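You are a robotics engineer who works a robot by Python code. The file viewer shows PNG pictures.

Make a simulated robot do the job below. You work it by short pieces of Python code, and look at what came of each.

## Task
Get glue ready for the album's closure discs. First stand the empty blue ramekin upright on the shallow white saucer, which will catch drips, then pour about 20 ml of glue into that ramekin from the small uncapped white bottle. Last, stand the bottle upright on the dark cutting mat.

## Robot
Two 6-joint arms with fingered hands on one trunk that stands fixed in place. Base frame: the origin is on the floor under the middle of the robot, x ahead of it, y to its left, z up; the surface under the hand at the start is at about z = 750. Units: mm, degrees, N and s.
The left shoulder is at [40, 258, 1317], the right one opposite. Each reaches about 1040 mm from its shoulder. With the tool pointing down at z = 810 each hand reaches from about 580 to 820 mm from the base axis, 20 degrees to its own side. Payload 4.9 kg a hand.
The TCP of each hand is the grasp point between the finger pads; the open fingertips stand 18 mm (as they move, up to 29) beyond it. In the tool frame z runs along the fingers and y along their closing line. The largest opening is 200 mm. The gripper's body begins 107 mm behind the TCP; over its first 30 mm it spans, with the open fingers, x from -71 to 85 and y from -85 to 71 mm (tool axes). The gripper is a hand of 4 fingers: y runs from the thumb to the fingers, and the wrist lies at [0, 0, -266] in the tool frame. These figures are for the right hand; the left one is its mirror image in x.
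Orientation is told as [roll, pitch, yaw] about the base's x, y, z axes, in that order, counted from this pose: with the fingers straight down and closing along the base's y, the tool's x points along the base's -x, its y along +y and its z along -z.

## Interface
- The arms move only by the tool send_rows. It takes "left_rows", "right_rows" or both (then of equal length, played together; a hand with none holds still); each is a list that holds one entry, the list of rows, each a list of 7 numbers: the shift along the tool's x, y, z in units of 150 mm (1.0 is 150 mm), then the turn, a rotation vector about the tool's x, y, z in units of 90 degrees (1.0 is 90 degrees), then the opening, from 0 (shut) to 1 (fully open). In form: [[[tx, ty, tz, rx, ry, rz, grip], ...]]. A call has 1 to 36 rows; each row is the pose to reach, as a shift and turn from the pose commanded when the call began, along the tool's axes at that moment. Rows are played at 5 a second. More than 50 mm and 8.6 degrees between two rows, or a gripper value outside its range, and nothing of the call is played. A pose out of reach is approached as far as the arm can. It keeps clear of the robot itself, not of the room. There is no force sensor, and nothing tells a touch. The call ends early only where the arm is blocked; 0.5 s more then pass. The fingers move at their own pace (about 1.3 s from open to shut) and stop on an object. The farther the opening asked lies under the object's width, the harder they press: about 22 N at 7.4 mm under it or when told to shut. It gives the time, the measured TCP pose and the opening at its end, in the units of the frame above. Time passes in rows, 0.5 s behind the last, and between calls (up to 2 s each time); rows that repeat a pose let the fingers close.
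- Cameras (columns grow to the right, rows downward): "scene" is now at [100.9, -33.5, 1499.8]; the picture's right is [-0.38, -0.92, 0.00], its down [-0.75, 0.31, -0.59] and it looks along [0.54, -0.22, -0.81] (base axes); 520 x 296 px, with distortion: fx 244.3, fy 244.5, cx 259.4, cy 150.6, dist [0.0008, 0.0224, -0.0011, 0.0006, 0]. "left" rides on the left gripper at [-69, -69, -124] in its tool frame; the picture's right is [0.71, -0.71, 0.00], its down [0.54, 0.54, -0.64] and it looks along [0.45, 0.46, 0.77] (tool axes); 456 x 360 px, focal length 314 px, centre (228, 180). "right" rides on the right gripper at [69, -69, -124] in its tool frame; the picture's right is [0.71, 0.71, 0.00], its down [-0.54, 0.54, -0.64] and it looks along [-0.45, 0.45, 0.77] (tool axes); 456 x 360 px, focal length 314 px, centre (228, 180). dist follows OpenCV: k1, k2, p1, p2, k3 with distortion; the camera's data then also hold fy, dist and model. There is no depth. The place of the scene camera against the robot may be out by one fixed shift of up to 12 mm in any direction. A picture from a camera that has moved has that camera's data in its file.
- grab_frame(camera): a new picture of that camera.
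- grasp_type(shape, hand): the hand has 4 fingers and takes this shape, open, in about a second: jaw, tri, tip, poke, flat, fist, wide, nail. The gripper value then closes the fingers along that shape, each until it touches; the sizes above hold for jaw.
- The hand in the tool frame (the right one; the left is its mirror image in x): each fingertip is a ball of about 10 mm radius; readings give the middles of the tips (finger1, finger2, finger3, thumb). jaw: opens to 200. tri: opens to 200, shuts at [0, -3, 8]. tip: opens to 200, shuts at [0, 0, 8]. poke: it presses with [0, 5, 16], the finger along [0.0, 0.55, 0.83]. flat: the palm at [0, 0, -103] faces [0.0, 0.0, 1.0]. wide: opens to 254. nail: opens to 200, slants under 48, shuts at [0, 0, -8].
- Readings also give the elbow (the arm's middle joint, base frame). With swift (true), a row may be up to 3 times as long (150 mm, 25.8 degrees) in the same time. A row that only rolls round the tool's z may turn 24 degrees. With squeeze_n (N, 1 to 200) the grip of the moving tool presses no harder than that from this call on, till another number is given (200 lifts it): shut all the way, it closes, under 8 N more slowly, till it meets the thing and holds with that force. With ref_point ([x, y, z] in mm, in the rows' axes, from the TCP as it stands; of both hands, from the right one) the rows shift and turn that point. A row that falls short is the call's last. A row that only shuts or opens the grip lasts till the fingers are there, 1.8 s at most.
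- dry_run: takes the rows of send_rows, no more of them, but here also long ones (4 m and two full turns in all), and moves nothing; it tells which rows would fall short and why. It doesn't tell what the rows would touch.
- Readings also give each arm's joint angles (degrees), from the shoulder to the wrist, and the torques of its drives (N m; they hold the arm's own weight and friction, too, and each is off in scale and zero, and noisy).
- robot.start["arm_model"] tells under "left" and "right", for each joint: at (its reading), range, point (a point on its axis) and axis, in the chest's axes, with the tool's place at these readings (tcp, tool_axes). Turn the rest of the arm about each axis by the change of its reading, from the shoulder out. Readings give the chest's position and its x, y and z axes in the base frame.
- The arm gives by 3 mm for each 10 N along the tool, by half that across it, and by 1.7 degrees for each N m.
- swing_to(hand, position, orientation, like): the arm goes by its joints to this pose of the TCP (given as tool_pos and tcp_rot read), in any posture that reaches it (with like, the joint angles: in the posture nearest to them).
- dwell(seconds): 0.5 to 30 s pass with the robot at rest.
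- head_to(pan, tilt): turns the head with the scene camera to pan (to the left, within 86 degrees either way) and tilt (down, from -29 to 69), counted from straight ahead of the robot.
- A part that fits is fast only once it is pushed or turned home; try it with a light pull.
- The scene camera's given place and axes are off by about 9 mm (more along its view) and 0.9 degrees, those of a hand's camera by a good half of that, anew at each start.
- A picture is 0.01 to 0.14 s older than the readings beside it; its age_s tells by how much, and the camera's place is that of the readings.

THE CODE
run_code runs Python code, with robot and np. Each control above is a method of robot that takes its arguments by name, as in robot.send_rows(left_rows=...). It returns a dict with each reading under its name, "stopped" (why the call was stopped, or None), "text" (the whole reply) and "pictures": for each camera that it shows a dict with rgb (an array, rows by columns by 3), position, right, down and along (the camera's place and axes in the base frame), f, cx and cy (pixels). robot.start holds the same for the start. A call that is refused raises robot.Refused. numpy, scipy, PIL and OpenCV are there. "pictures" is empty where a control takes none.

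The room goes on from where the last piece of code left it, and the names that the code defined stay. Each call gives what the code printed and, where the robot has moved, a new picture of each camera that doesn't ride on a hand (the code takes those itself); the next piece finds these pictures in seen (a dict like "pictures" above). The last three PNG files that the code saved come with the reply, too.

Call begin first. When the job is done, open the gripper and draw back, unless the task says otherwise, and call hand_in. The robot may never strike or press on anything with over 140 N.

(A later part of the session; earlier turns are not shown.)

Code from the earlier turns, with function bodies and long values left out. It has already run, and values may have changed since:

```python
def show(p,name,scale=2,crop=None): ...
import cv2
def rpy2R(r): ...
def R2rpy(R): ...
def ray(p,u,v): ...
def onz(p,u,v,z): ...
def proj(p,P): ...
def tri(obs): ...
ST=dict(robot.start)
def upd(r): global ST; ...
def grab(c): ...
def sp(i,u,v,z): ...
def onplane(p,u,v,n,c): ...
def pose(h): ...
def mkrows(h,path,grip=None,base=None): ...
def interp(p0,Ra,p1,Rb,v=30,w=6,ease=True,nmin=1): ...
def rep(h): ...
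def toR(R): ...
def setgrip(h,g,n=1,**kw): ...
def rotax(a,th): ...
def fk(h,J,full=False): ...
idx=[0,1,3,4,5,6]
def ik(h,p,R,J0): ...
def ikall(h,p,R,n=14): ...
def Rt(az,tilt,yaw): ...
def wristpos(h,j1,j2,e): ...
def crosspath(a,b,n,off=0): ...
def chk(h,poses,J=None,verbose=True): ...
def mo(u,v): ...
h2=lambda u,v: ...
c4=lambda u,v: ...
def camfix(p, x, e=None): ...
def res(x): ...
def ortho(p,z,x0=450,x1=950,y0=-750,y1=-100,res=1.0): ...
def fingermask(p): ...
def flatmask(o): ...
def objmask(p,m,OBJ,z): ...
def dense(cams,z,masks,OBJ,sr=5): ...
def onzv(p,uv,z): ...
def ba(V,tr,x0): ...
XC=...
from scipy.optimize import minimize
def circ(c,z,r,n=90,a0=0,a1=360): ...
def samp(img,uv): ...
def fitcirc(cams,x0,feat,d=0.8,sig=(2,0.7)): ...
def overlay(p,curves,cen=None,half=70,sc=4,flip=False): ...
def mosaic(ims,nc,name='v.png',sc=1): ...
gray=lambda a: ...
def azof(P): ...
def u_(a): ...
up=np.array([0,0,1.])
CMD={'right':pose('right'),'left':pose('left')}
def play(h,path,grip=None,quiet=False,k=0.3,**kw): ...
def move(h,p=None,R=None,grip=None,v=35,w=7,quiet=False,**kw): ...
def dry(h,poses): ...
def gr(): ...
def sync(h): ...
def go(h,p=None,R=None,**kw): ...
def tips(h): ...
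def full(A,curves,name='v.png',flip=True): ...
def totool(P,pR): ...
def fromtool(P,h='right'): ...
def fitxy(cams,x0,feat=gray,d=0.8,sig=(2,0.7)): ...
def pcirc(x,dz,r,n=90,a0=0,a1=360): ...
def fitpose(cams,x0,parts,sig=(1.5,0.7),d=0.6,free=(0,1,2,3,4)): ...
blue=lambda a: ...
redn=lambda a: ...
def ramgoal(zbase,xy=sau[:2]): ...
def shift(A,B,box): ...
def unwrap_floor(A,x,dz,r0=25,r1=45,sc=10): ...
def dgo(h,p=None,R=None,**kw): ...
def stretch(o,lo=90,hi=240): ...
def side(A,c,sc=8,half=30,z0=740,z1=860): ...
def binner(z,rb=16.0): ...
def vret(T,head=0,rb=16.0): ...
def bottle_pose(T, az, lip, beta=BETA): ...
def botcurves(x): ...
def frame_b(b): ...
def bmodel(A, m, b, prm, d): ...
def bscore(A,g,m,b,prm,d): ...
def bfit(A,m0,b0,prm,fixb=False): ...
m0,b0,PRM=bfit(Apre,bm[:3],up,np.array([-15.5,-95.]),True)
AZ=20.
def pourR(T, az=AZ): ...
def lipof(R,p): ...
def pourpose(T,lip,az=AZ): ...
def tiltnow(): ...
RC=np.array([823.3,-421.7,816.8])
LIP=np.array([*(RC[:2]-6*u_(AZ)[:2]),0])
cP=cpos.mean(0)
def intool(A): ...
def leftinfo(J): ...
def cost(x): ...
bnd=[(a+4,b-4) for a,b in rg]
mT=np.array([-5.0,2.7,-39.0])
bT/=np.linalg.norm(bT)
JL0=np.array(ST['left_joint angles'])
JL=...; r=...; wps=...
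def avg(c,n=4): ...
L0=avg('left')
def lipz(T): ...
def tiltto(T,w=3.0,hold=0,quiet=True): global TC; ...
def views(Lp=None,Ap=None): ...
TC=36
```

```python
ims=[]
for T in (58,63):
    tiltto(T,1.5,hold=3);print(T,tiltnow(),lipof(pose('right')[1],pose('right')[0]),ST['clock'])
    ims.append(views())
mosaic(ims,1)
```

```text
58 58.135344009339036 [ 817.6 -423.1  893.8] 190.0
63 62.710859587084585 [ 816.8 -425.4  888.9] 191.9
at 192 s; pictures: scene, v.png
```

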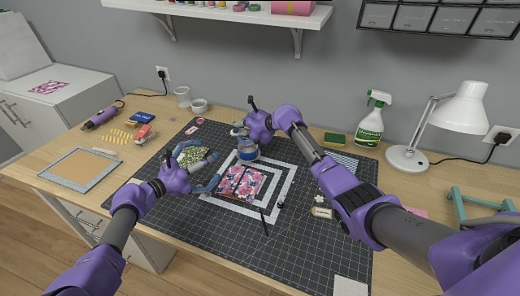

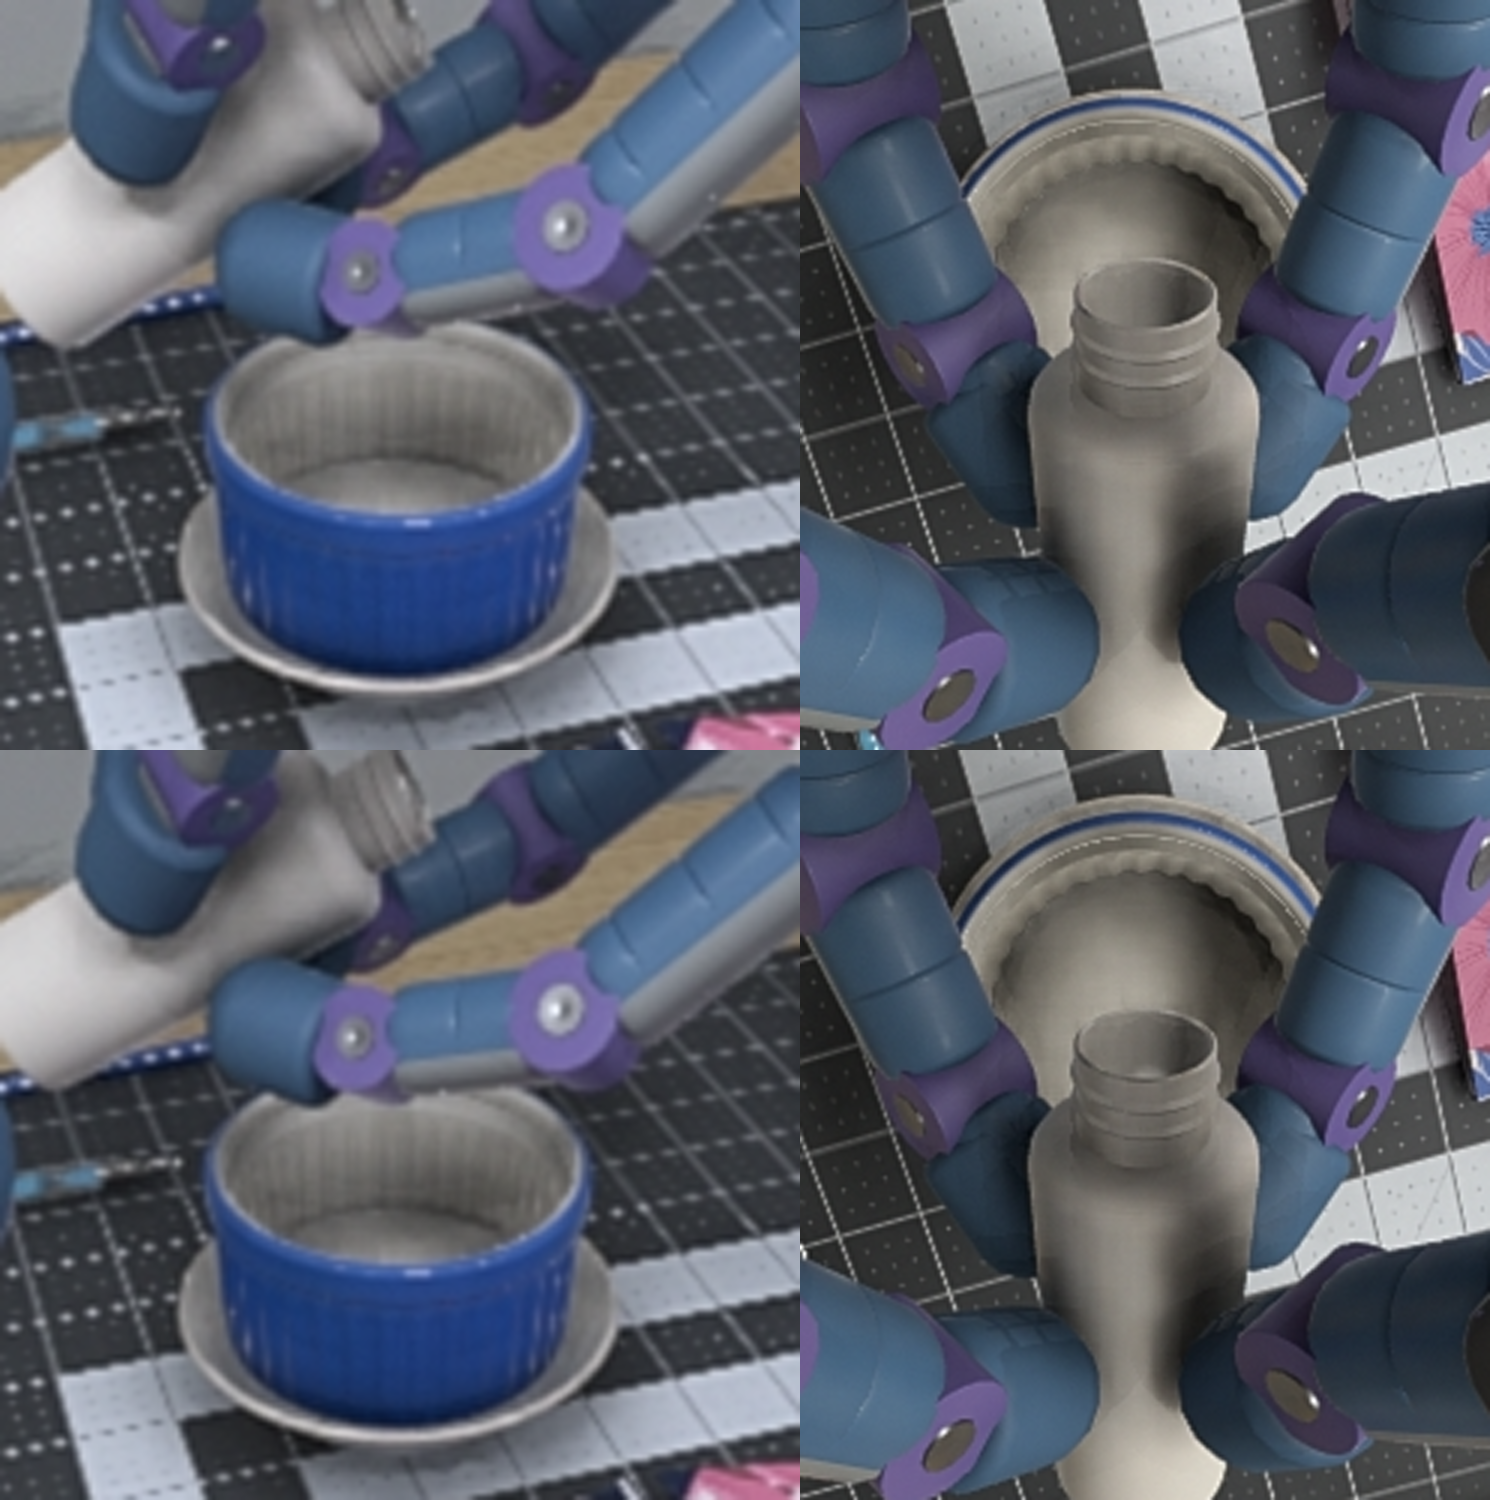

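```python
LE=avg('left',6);N={63:camfix(avg('right',3),XC)}
Ts={63:tiltnow()}
for T in (66,68):
    tiltto(T,1.0,hold=5);Ts[T]=tiltnow();print(T,tiltnow(),lipof(pose('right')[1],pose('right')[0]),ST['clock'])
    N[T]=camfix(avg('right',3),XC)
def neckview(A):
    q=intool(A);v=cP-mT;v=v-(v@bT)*bT;v/=np.linalg.norm(v)
    pts=np.array([mT-7.9*v-d*bT for d in range(0,11,2)])
    q['rgb']=stretch(A['rgb'],50,190)
    return overlay(q,[pts],cen=mT,half=30,sc=9,flip=True)
mosaic([neckview(N[T]) for T in N],3,'o.png')
mosaic([views()],1)
```

```text
66 65.85612218425737 [ 816.1 -424.7  887.5] 195.7
68 67.69546331737986 [ 815.9 -425.3  884.4] 197.8
at 199 s; pictures: scene, o.png, v.png
```

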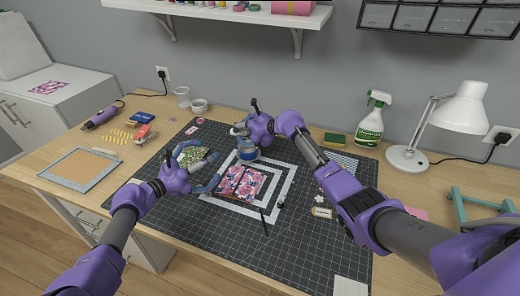

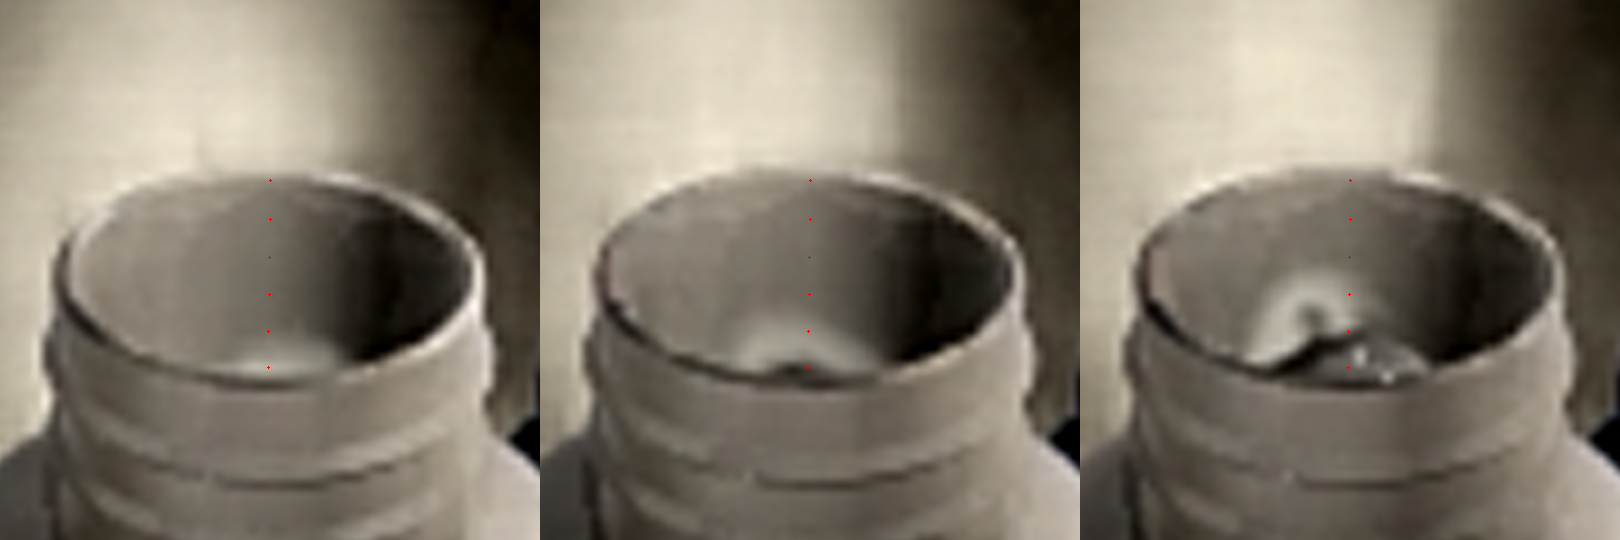

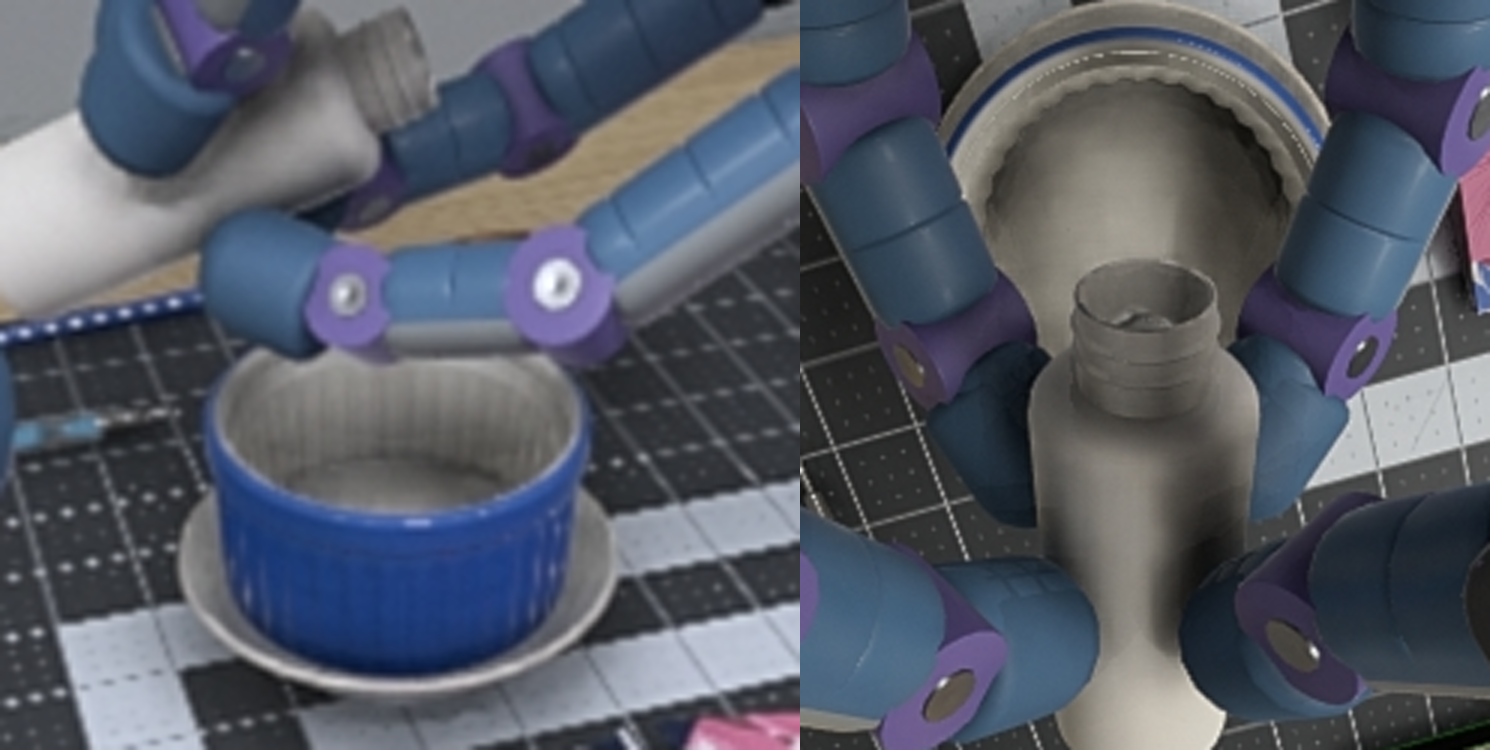

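```python
print(vret(67.8,-8.3*np.cos(np.radians(67.8))))
LE2=avg('left',6)
for T in (70,71.5,73):
    tiltto(T,1.0,hold=5);Ts[T]=tiltnow();print(T,tiltnow(),lipof(pose('right')[1],pose('right')[0]),ST['clock'])
    N[T]=camfix(avg('right',3),XC)
mosaic([neckview(N[T]) for T in (70,71.5,73)],3,'o.png')
mosaic([views()],1)
```

```text
51.35066486998484
70 69.91893177140504 [ 816.5 -423.   884.4] 200.8
71.5 71.49612808782831 [ 816.6 -423.1  883.7] 202.9
73 72.81829777887492 [ 818.1 -425.4  884.6] 205.0
at 206 s; pictures: scene, o.png, v.png
```

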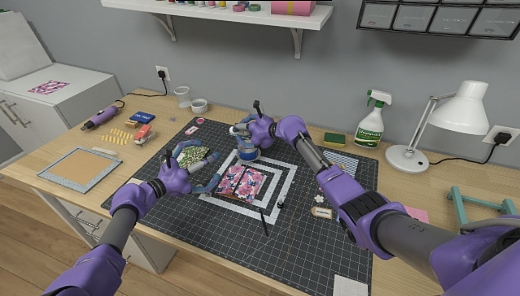

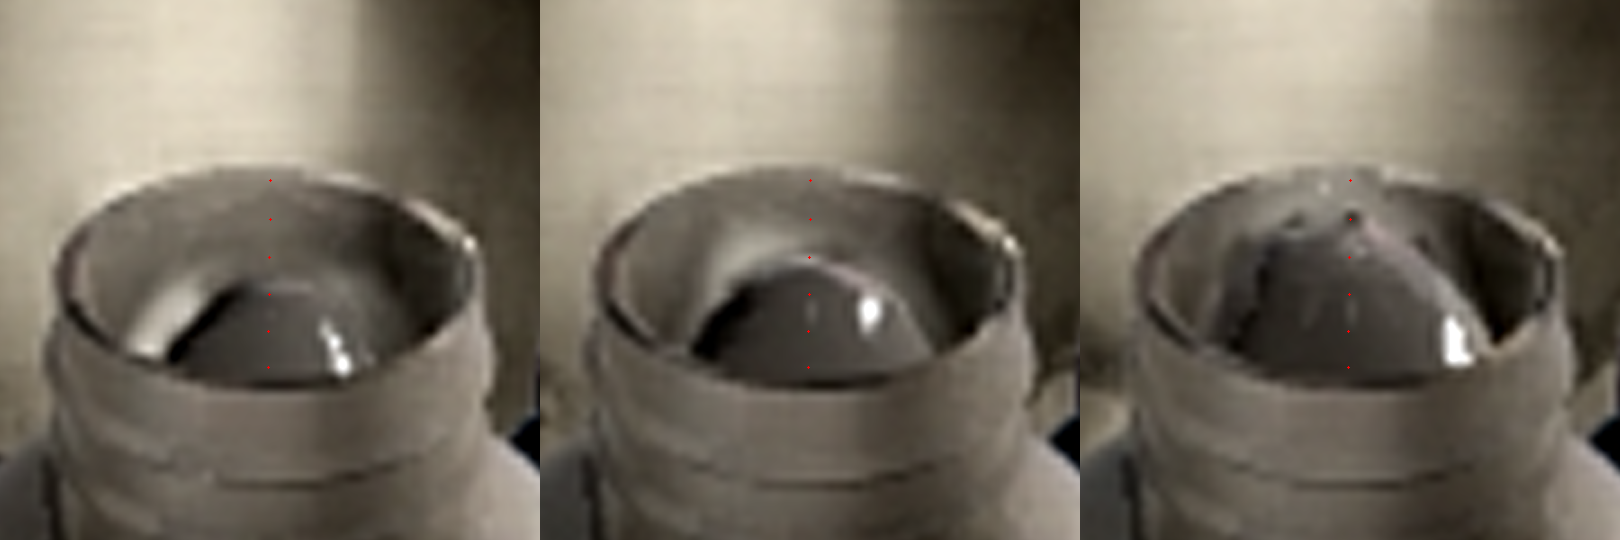

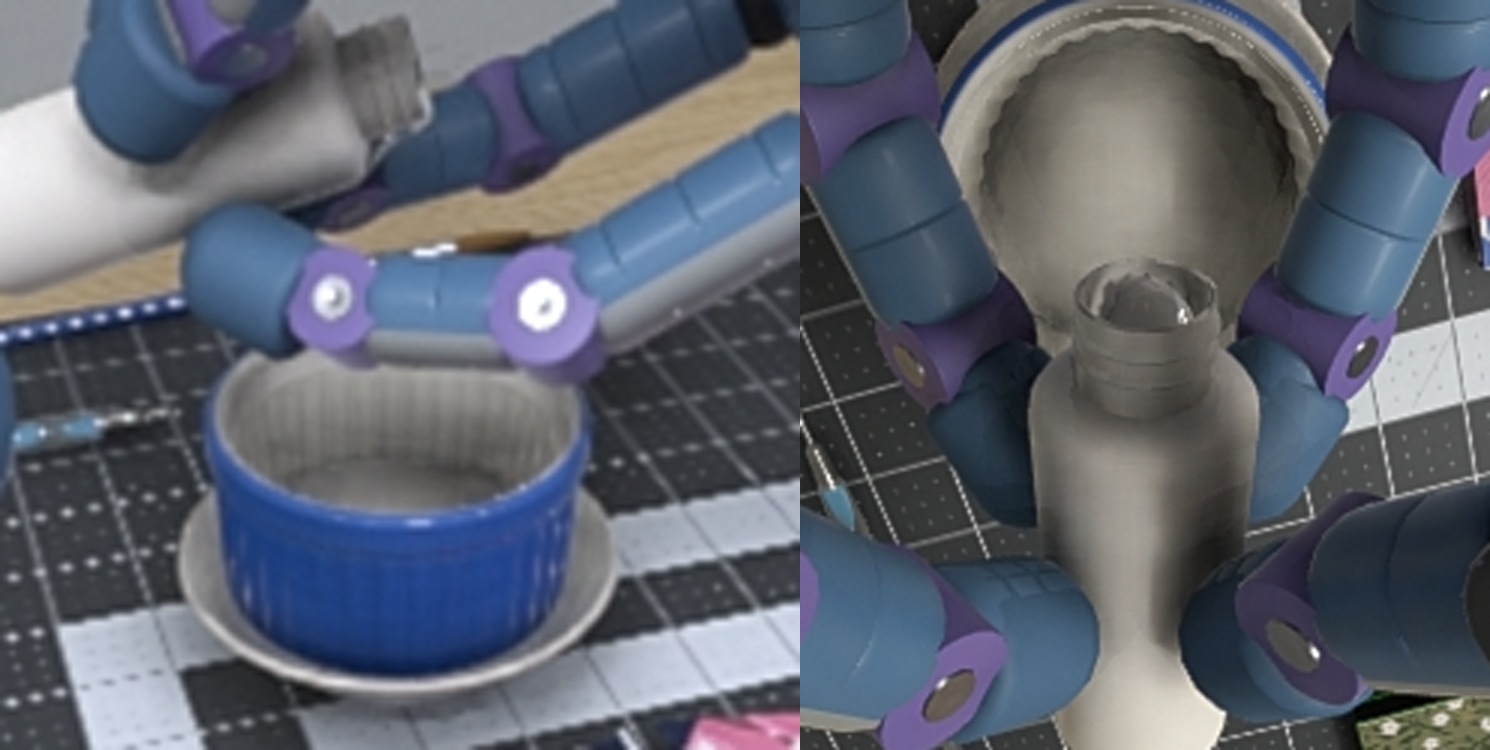

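```python
Lq=grab('left');Aq=gr();Sq=grab('scene')
def lz(Lp,box=(125,0,300,150),sc=9): return cv2.resize(np.asarray(Lp['rgb']).astype(np.uint8)[box[1]:box[3],box[0]:box[2]],None,fx=sc,fy=sc,interpolation=cv2.INTER_CUBIC)
mosaic([lz(Lq)],1)
full(Aq,[],'o.png') if False else show({'rgb':Aq['rgb'][::-1,::-1]},'o.png',2.5)
```

```text
at 209 s; pictures: v.png, o.png
```

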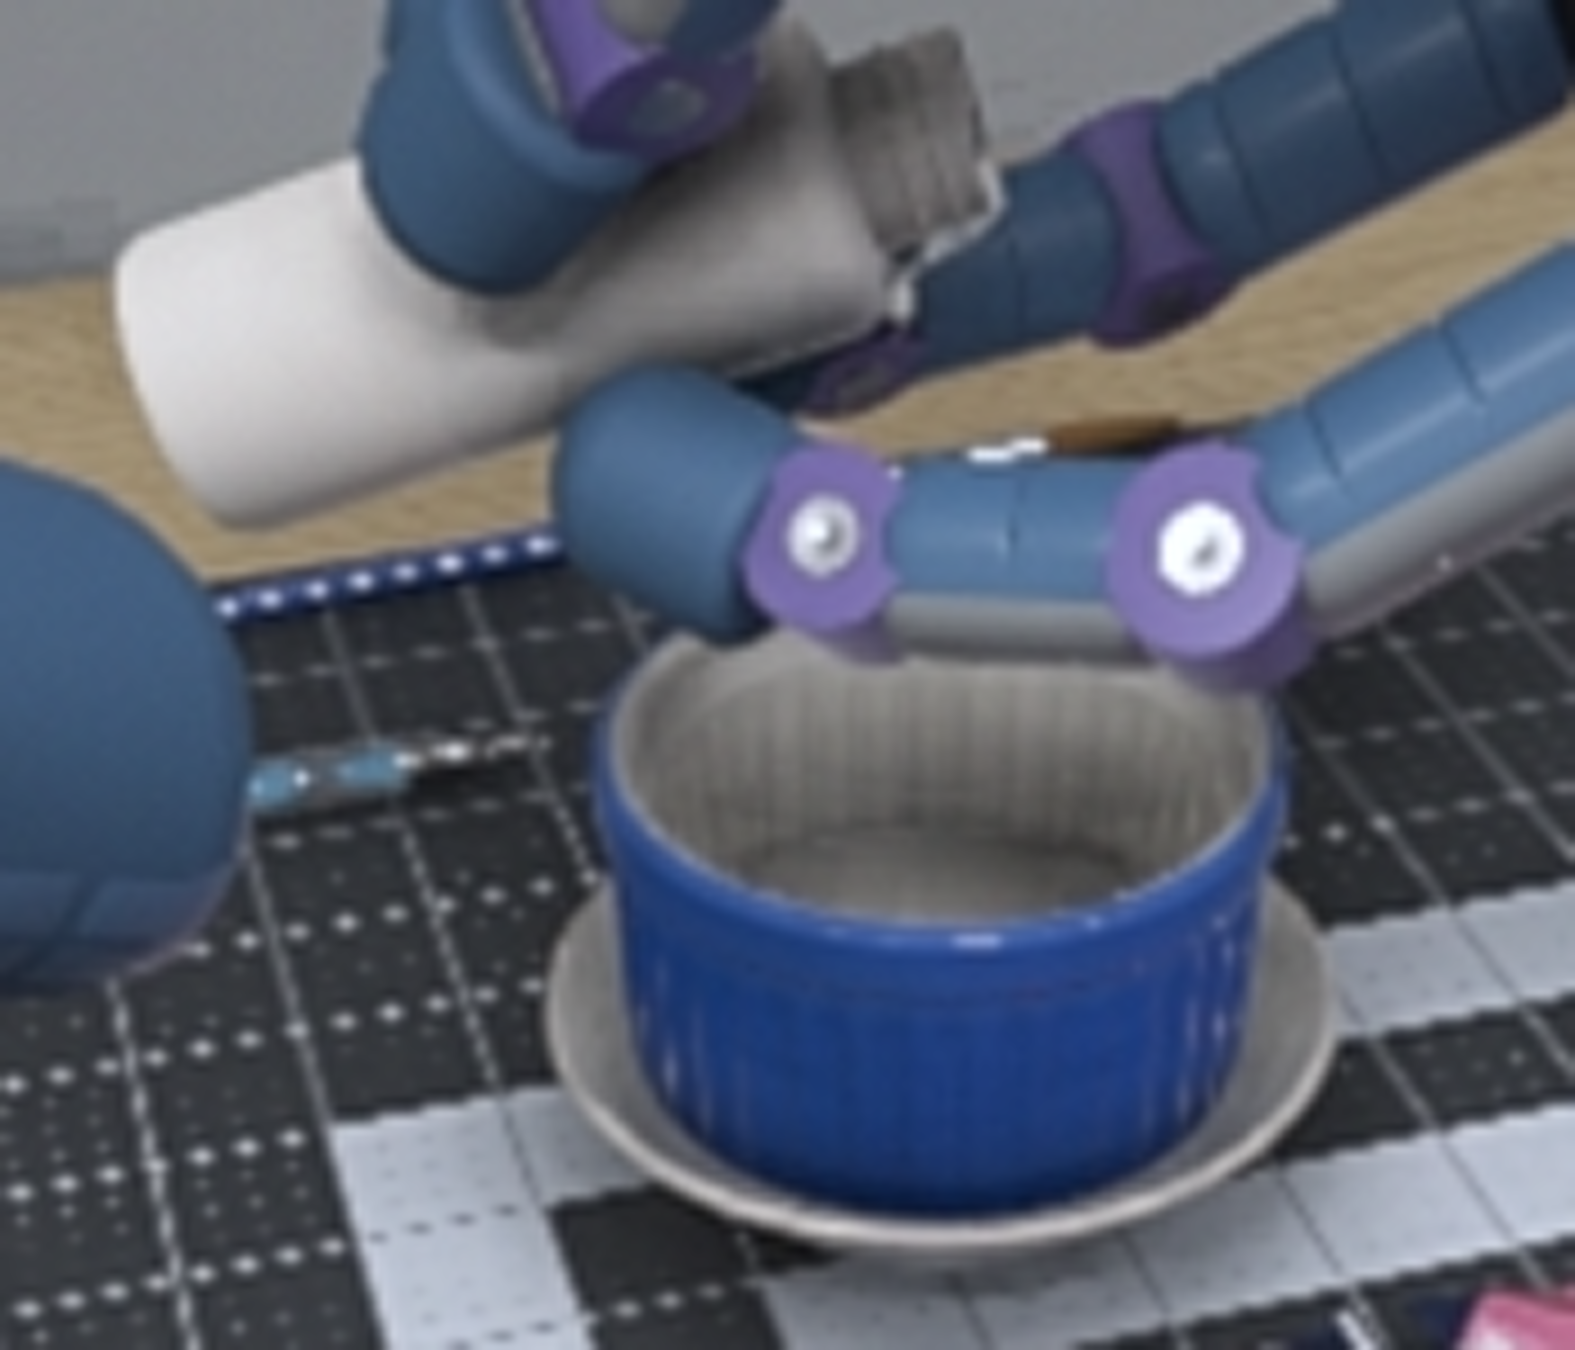

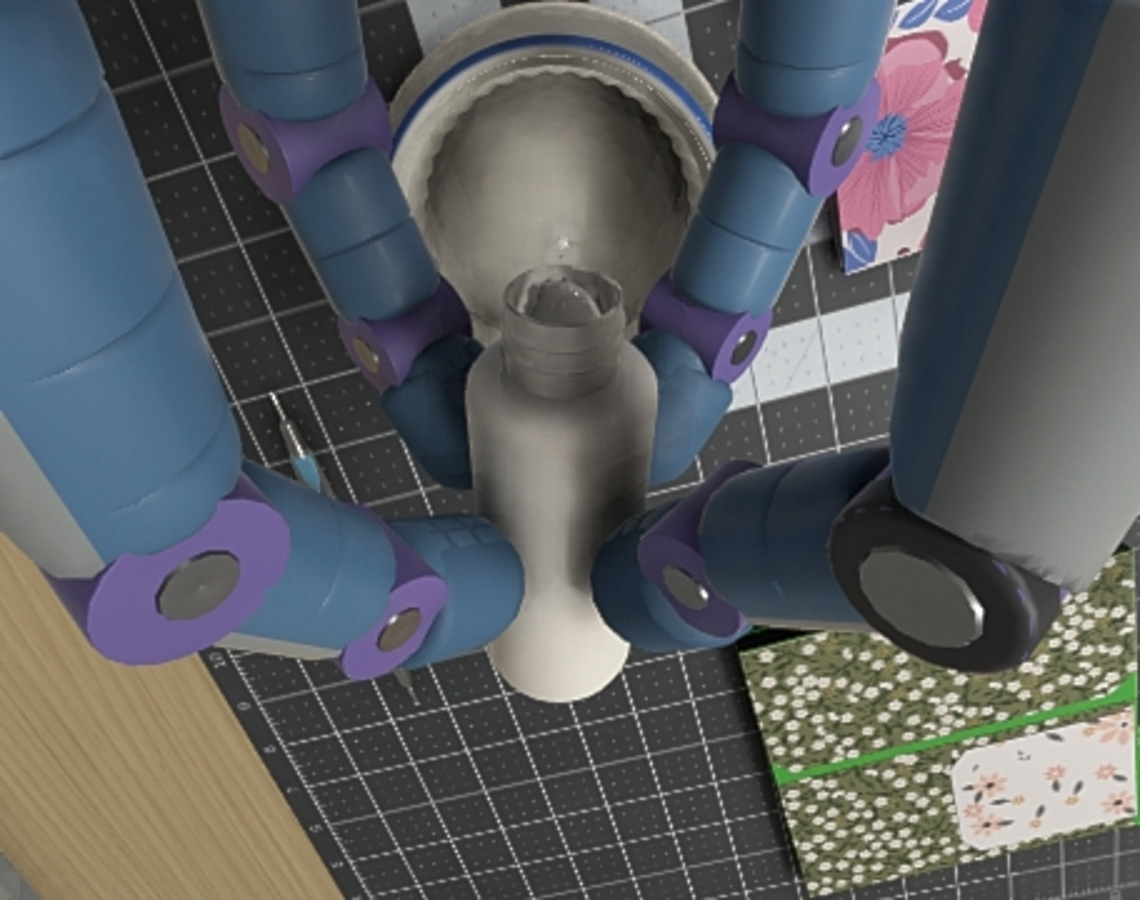

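```python
LIP=np.array([*(RC[:2]-13*u_(AZ)[:2]),0])
tiltto(79,1.2);print(tiltnow(),lipof(pose('right')[1],pose('right')[0]),ST['clock'])
LOG=[]
def logshot():
    r=robot.grab_frame(camera='left');Lp=r['pictures']['left'];Ap=gr();LOG.append((r['taken'],TC,Lp,Ap));return Lp,Ap
for i in range(3):
    logshot()
    if i<2: upd(robot.dwell(seconds=1.0))
print([l[0] for l in LOG])
mosaic([lz(l[2],sc=3.6) for l in LOG]+[cv2.resize(np.asarray(l[3]['rgb'])[::-1,::-1][0:180,120:330],(630,540),interpolation=cv2.INTER_CUBIC) for l in LOG],3)
```

```text
78.96559228356028 [ 810.5 -425.6  880.1] 212.5
['', '', '']
at 216 s; pictures: scene, v.png
```

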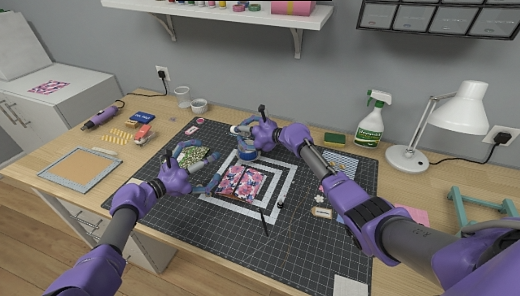

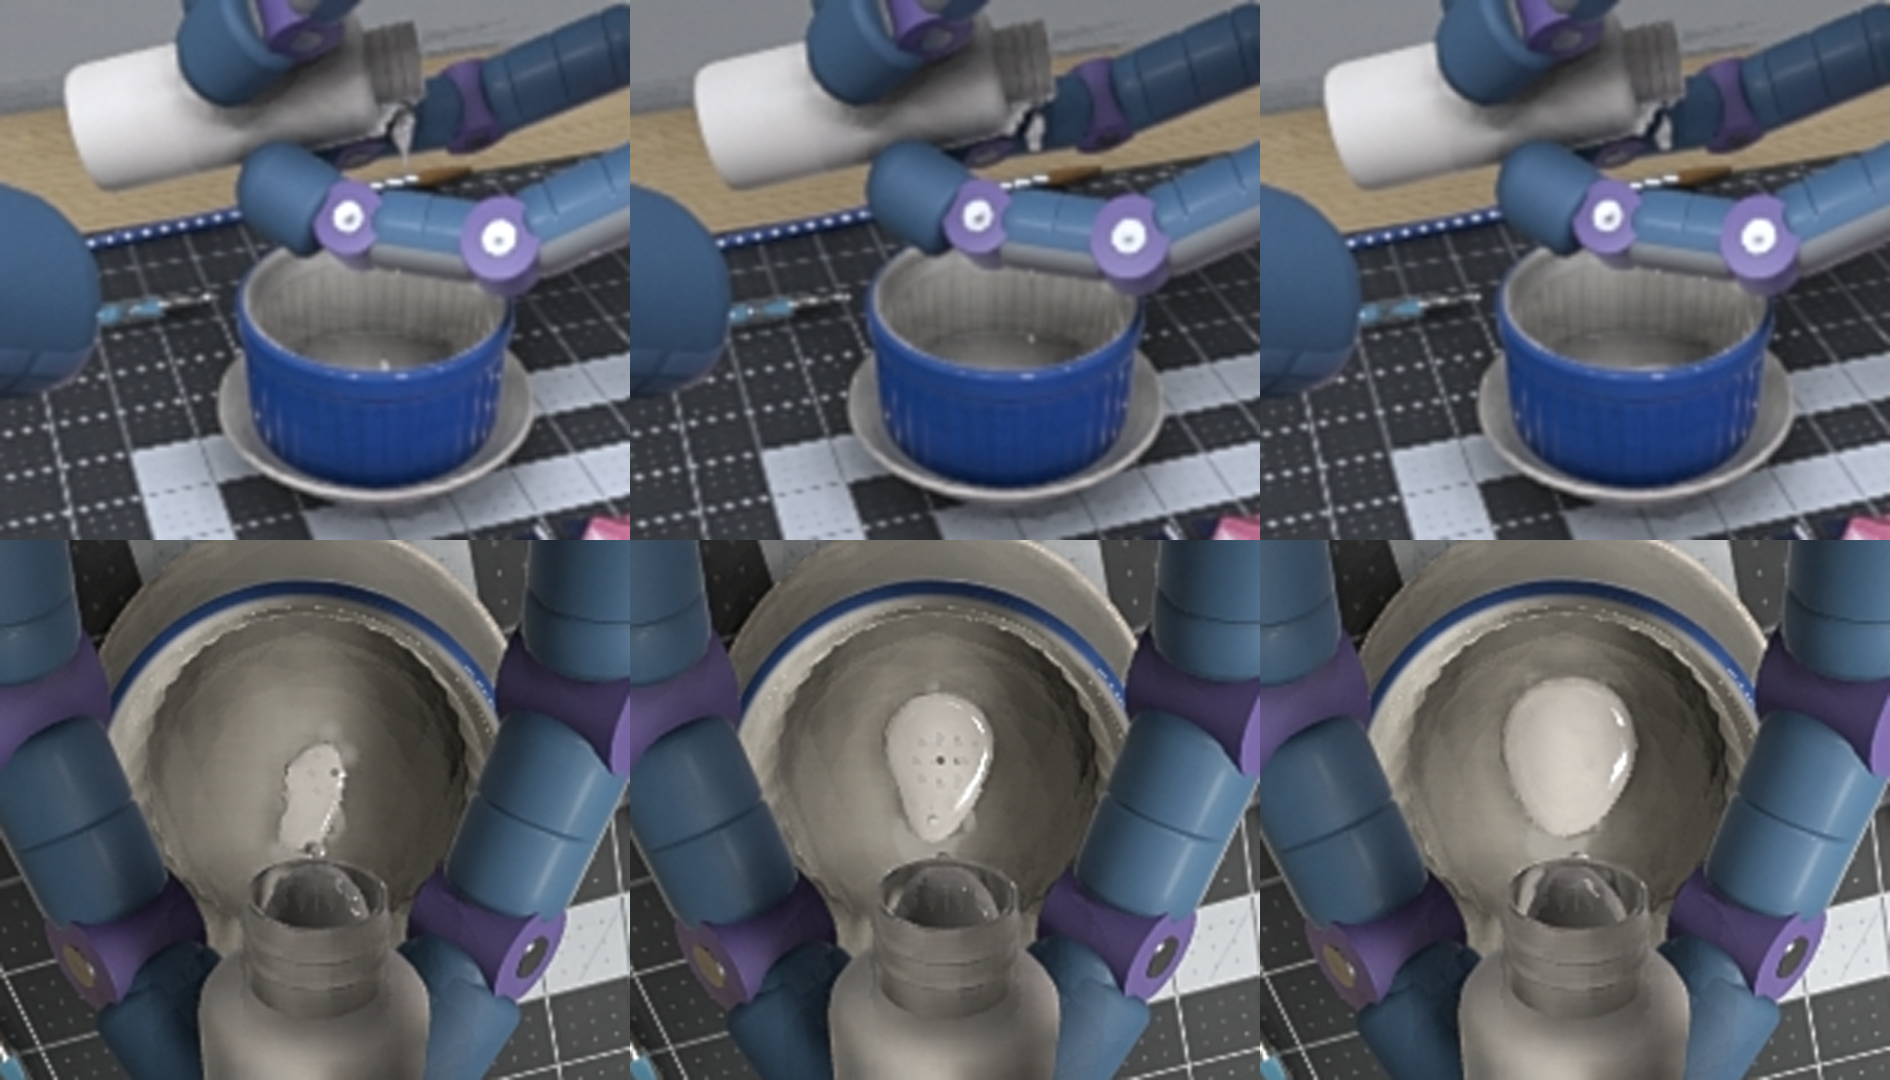

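```python
def logshot():
    Lp=grab('left');Ap=gr();LOG.append((ST['clock'],TC,Lp,Ap));return Lp,Ap
def showlog(ls,name='v.png'):
    mosaic([lz(l[2],sc=3.6) for l in ls]+[cv2.resize(np.asarray(l[3]['rgb']).astype(np.uint8)[::-1,::-1][0:180,120:330],(630,540),interpolation=cv2.INTER_CUBIC) for l in ls],len(ls),name);print([(l[0],l[1]) for l in ls])
for i in range(3):
    upd(robot.dwell(seconds=0.5 if i==0 else 3.0));logshot()
showlog(LOG[-3:])
```

```text
[(218.4, 79), (221.9, 79), (225.3, 79)]
at 226 s; pictures: scene, v.png
```

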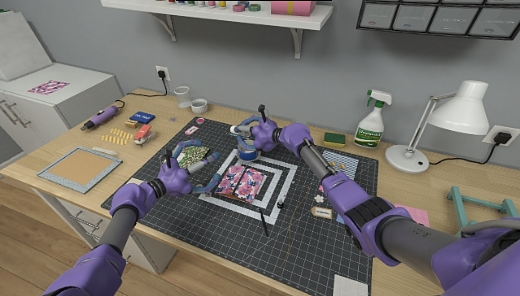

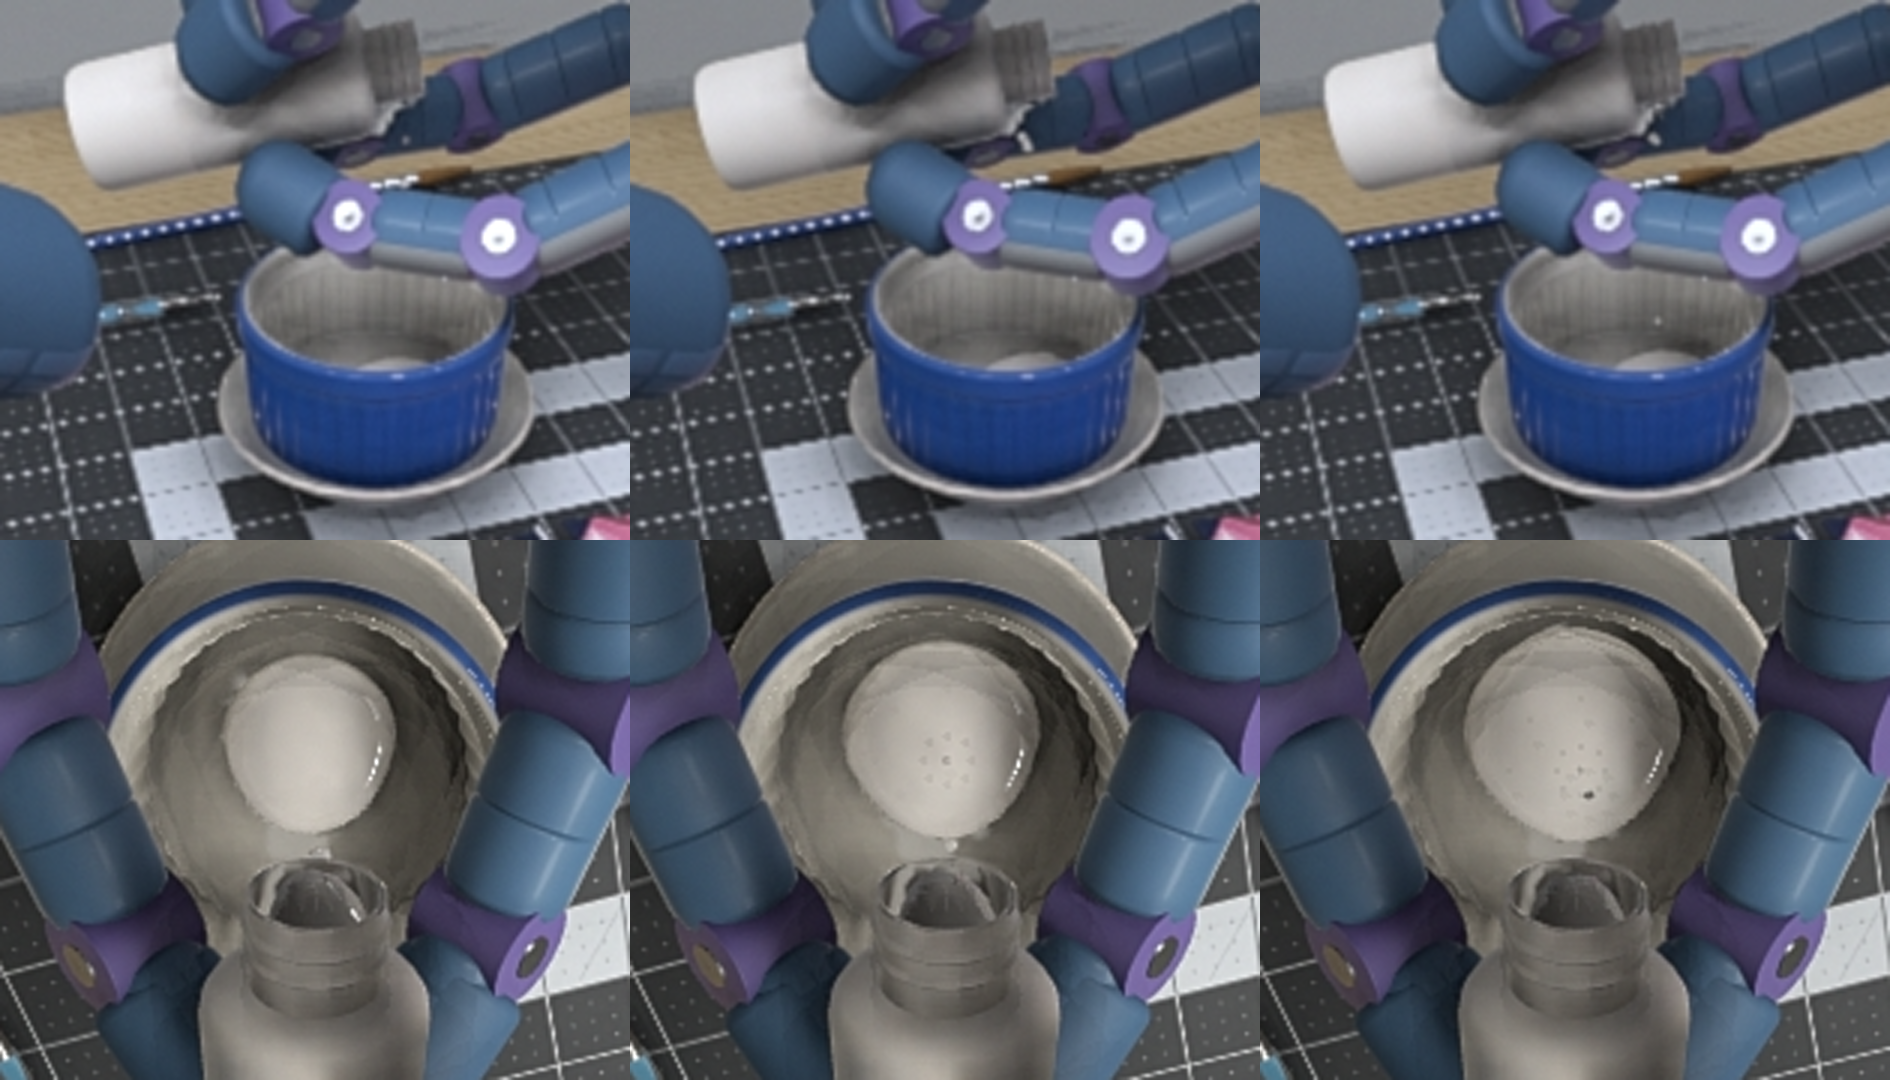

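```python
tiltto(82.5,1.0);print(tiltnow(),lipof(pose('right')[1],pose('right')[0]),ST['clock'])
for i in range(3):
    upd(robot.dwell(seconds=1.0 if i==0 else 5.0));logshot()
showlog(LOG[-3:])
```

```text
82.609117515582 [ 810.4 -426.   881.8] 229.0
[(230.2, 82.5), (235.6, 82.5), (241.0, 82.5)]
at 241 s; pictures: scene, v.png
```

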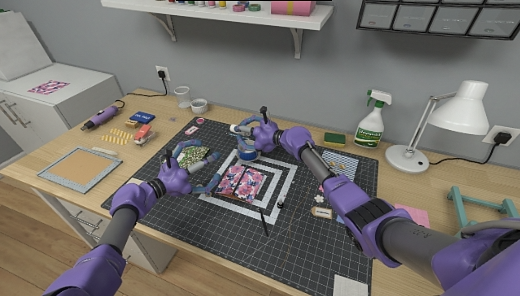

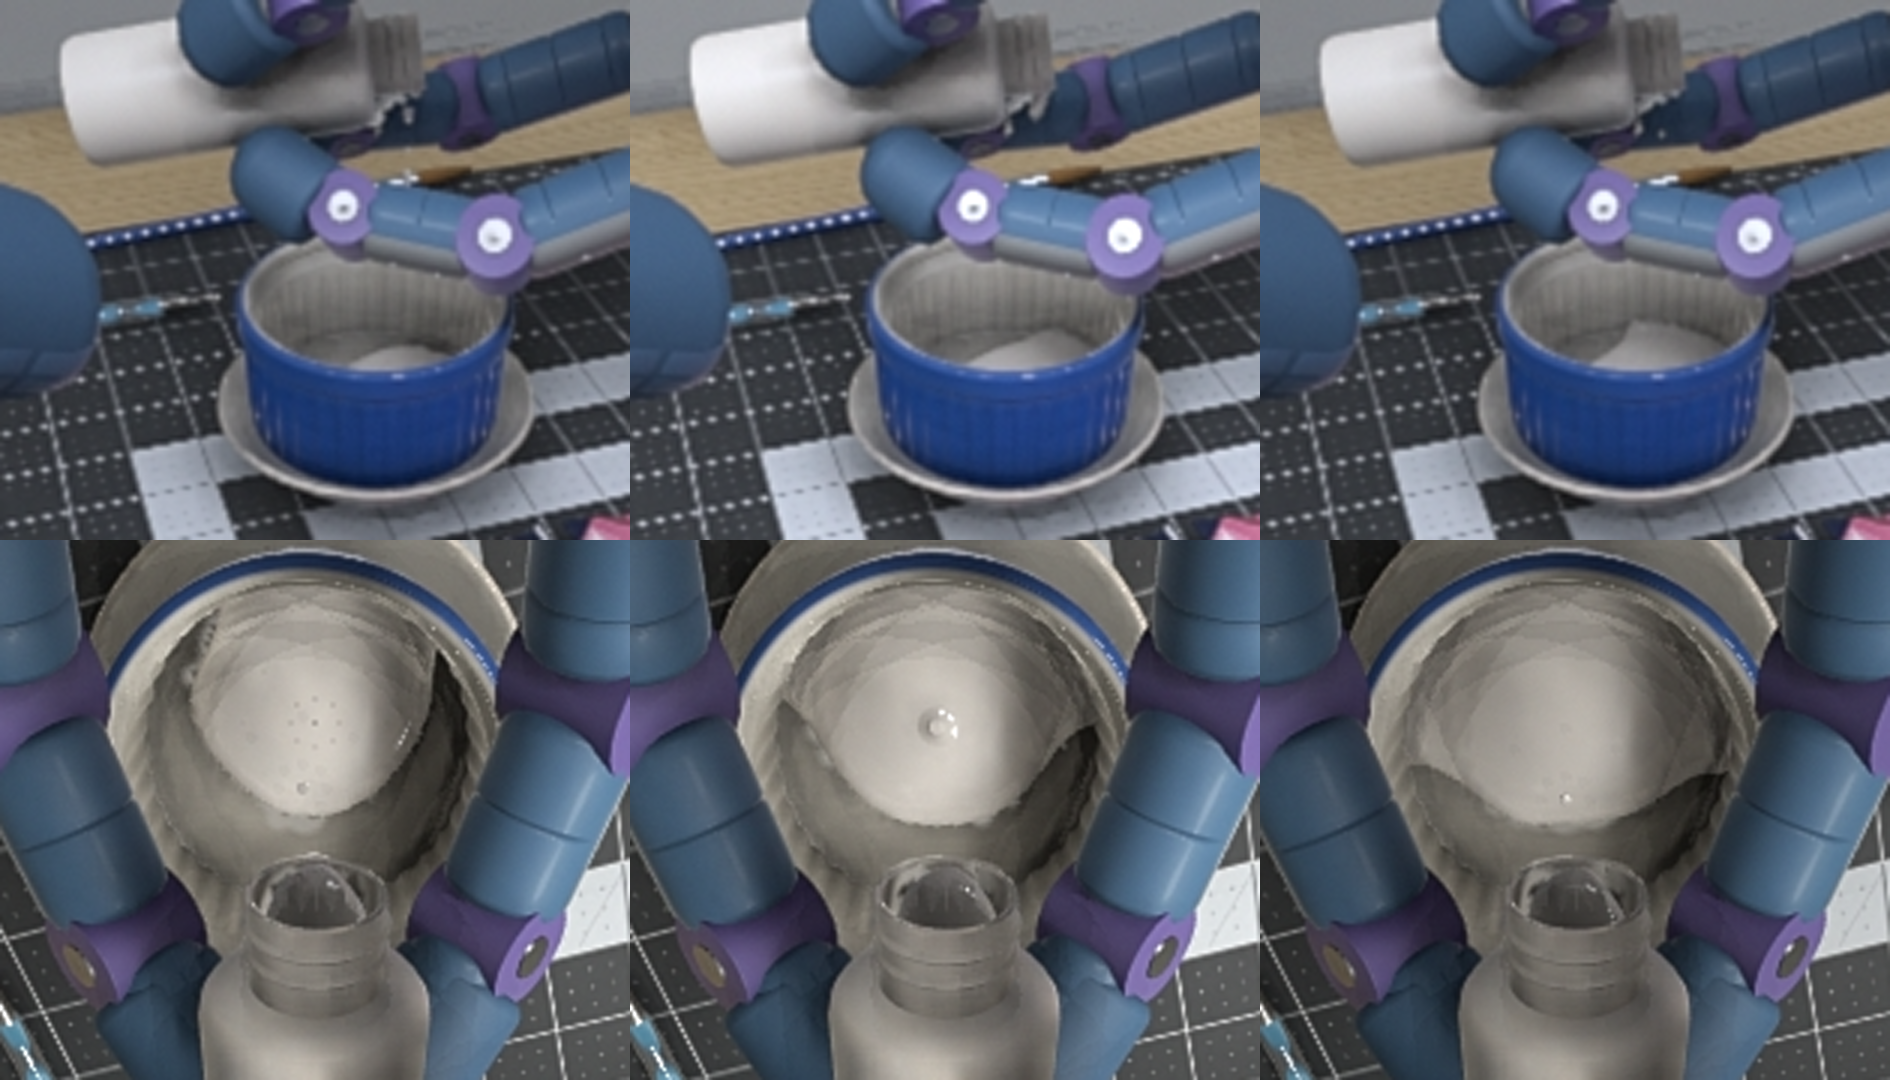

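```python
LIP=np.array([*(RC[:2]-5*u_(AZ)[:2]),0])
N2={};Ts2={}
for T in (79,77.5,76):
    tiltto(T,1.5);upd(robot.dwell(seconds=3));Ts2[T]=tiltnow();N2[T]=camfix(avg('right',3),XC);logshot()
    m,b,_=bfit(intool(N2[T]),mT,bT,PRM);print(T,Ts2[T],ST['clock'],m,np.round(b,3).tolist())
mosaic([neckview(N2[T]) for T in N2],3,'o.png')
showlog(LOG[-3:])
```

```text
79 79.06439663678987 247.5 [-15.4   9.8 -24.3] [-0.189, 0.13, -0.973]
77.5 77.24024306633534 251.9 [ -4.1   1.8 -35.2] [-0.088, 0.054, -0.995]
76 75.71760696831966 255.7 [ -4.8   2.9 -37.3] [-0.099, 0.08, -0.992]
[(247.5, 79), (251.9, 77.5), (255.7, 76)]
at 256 s; pictures: scene, o.png, v.png
```

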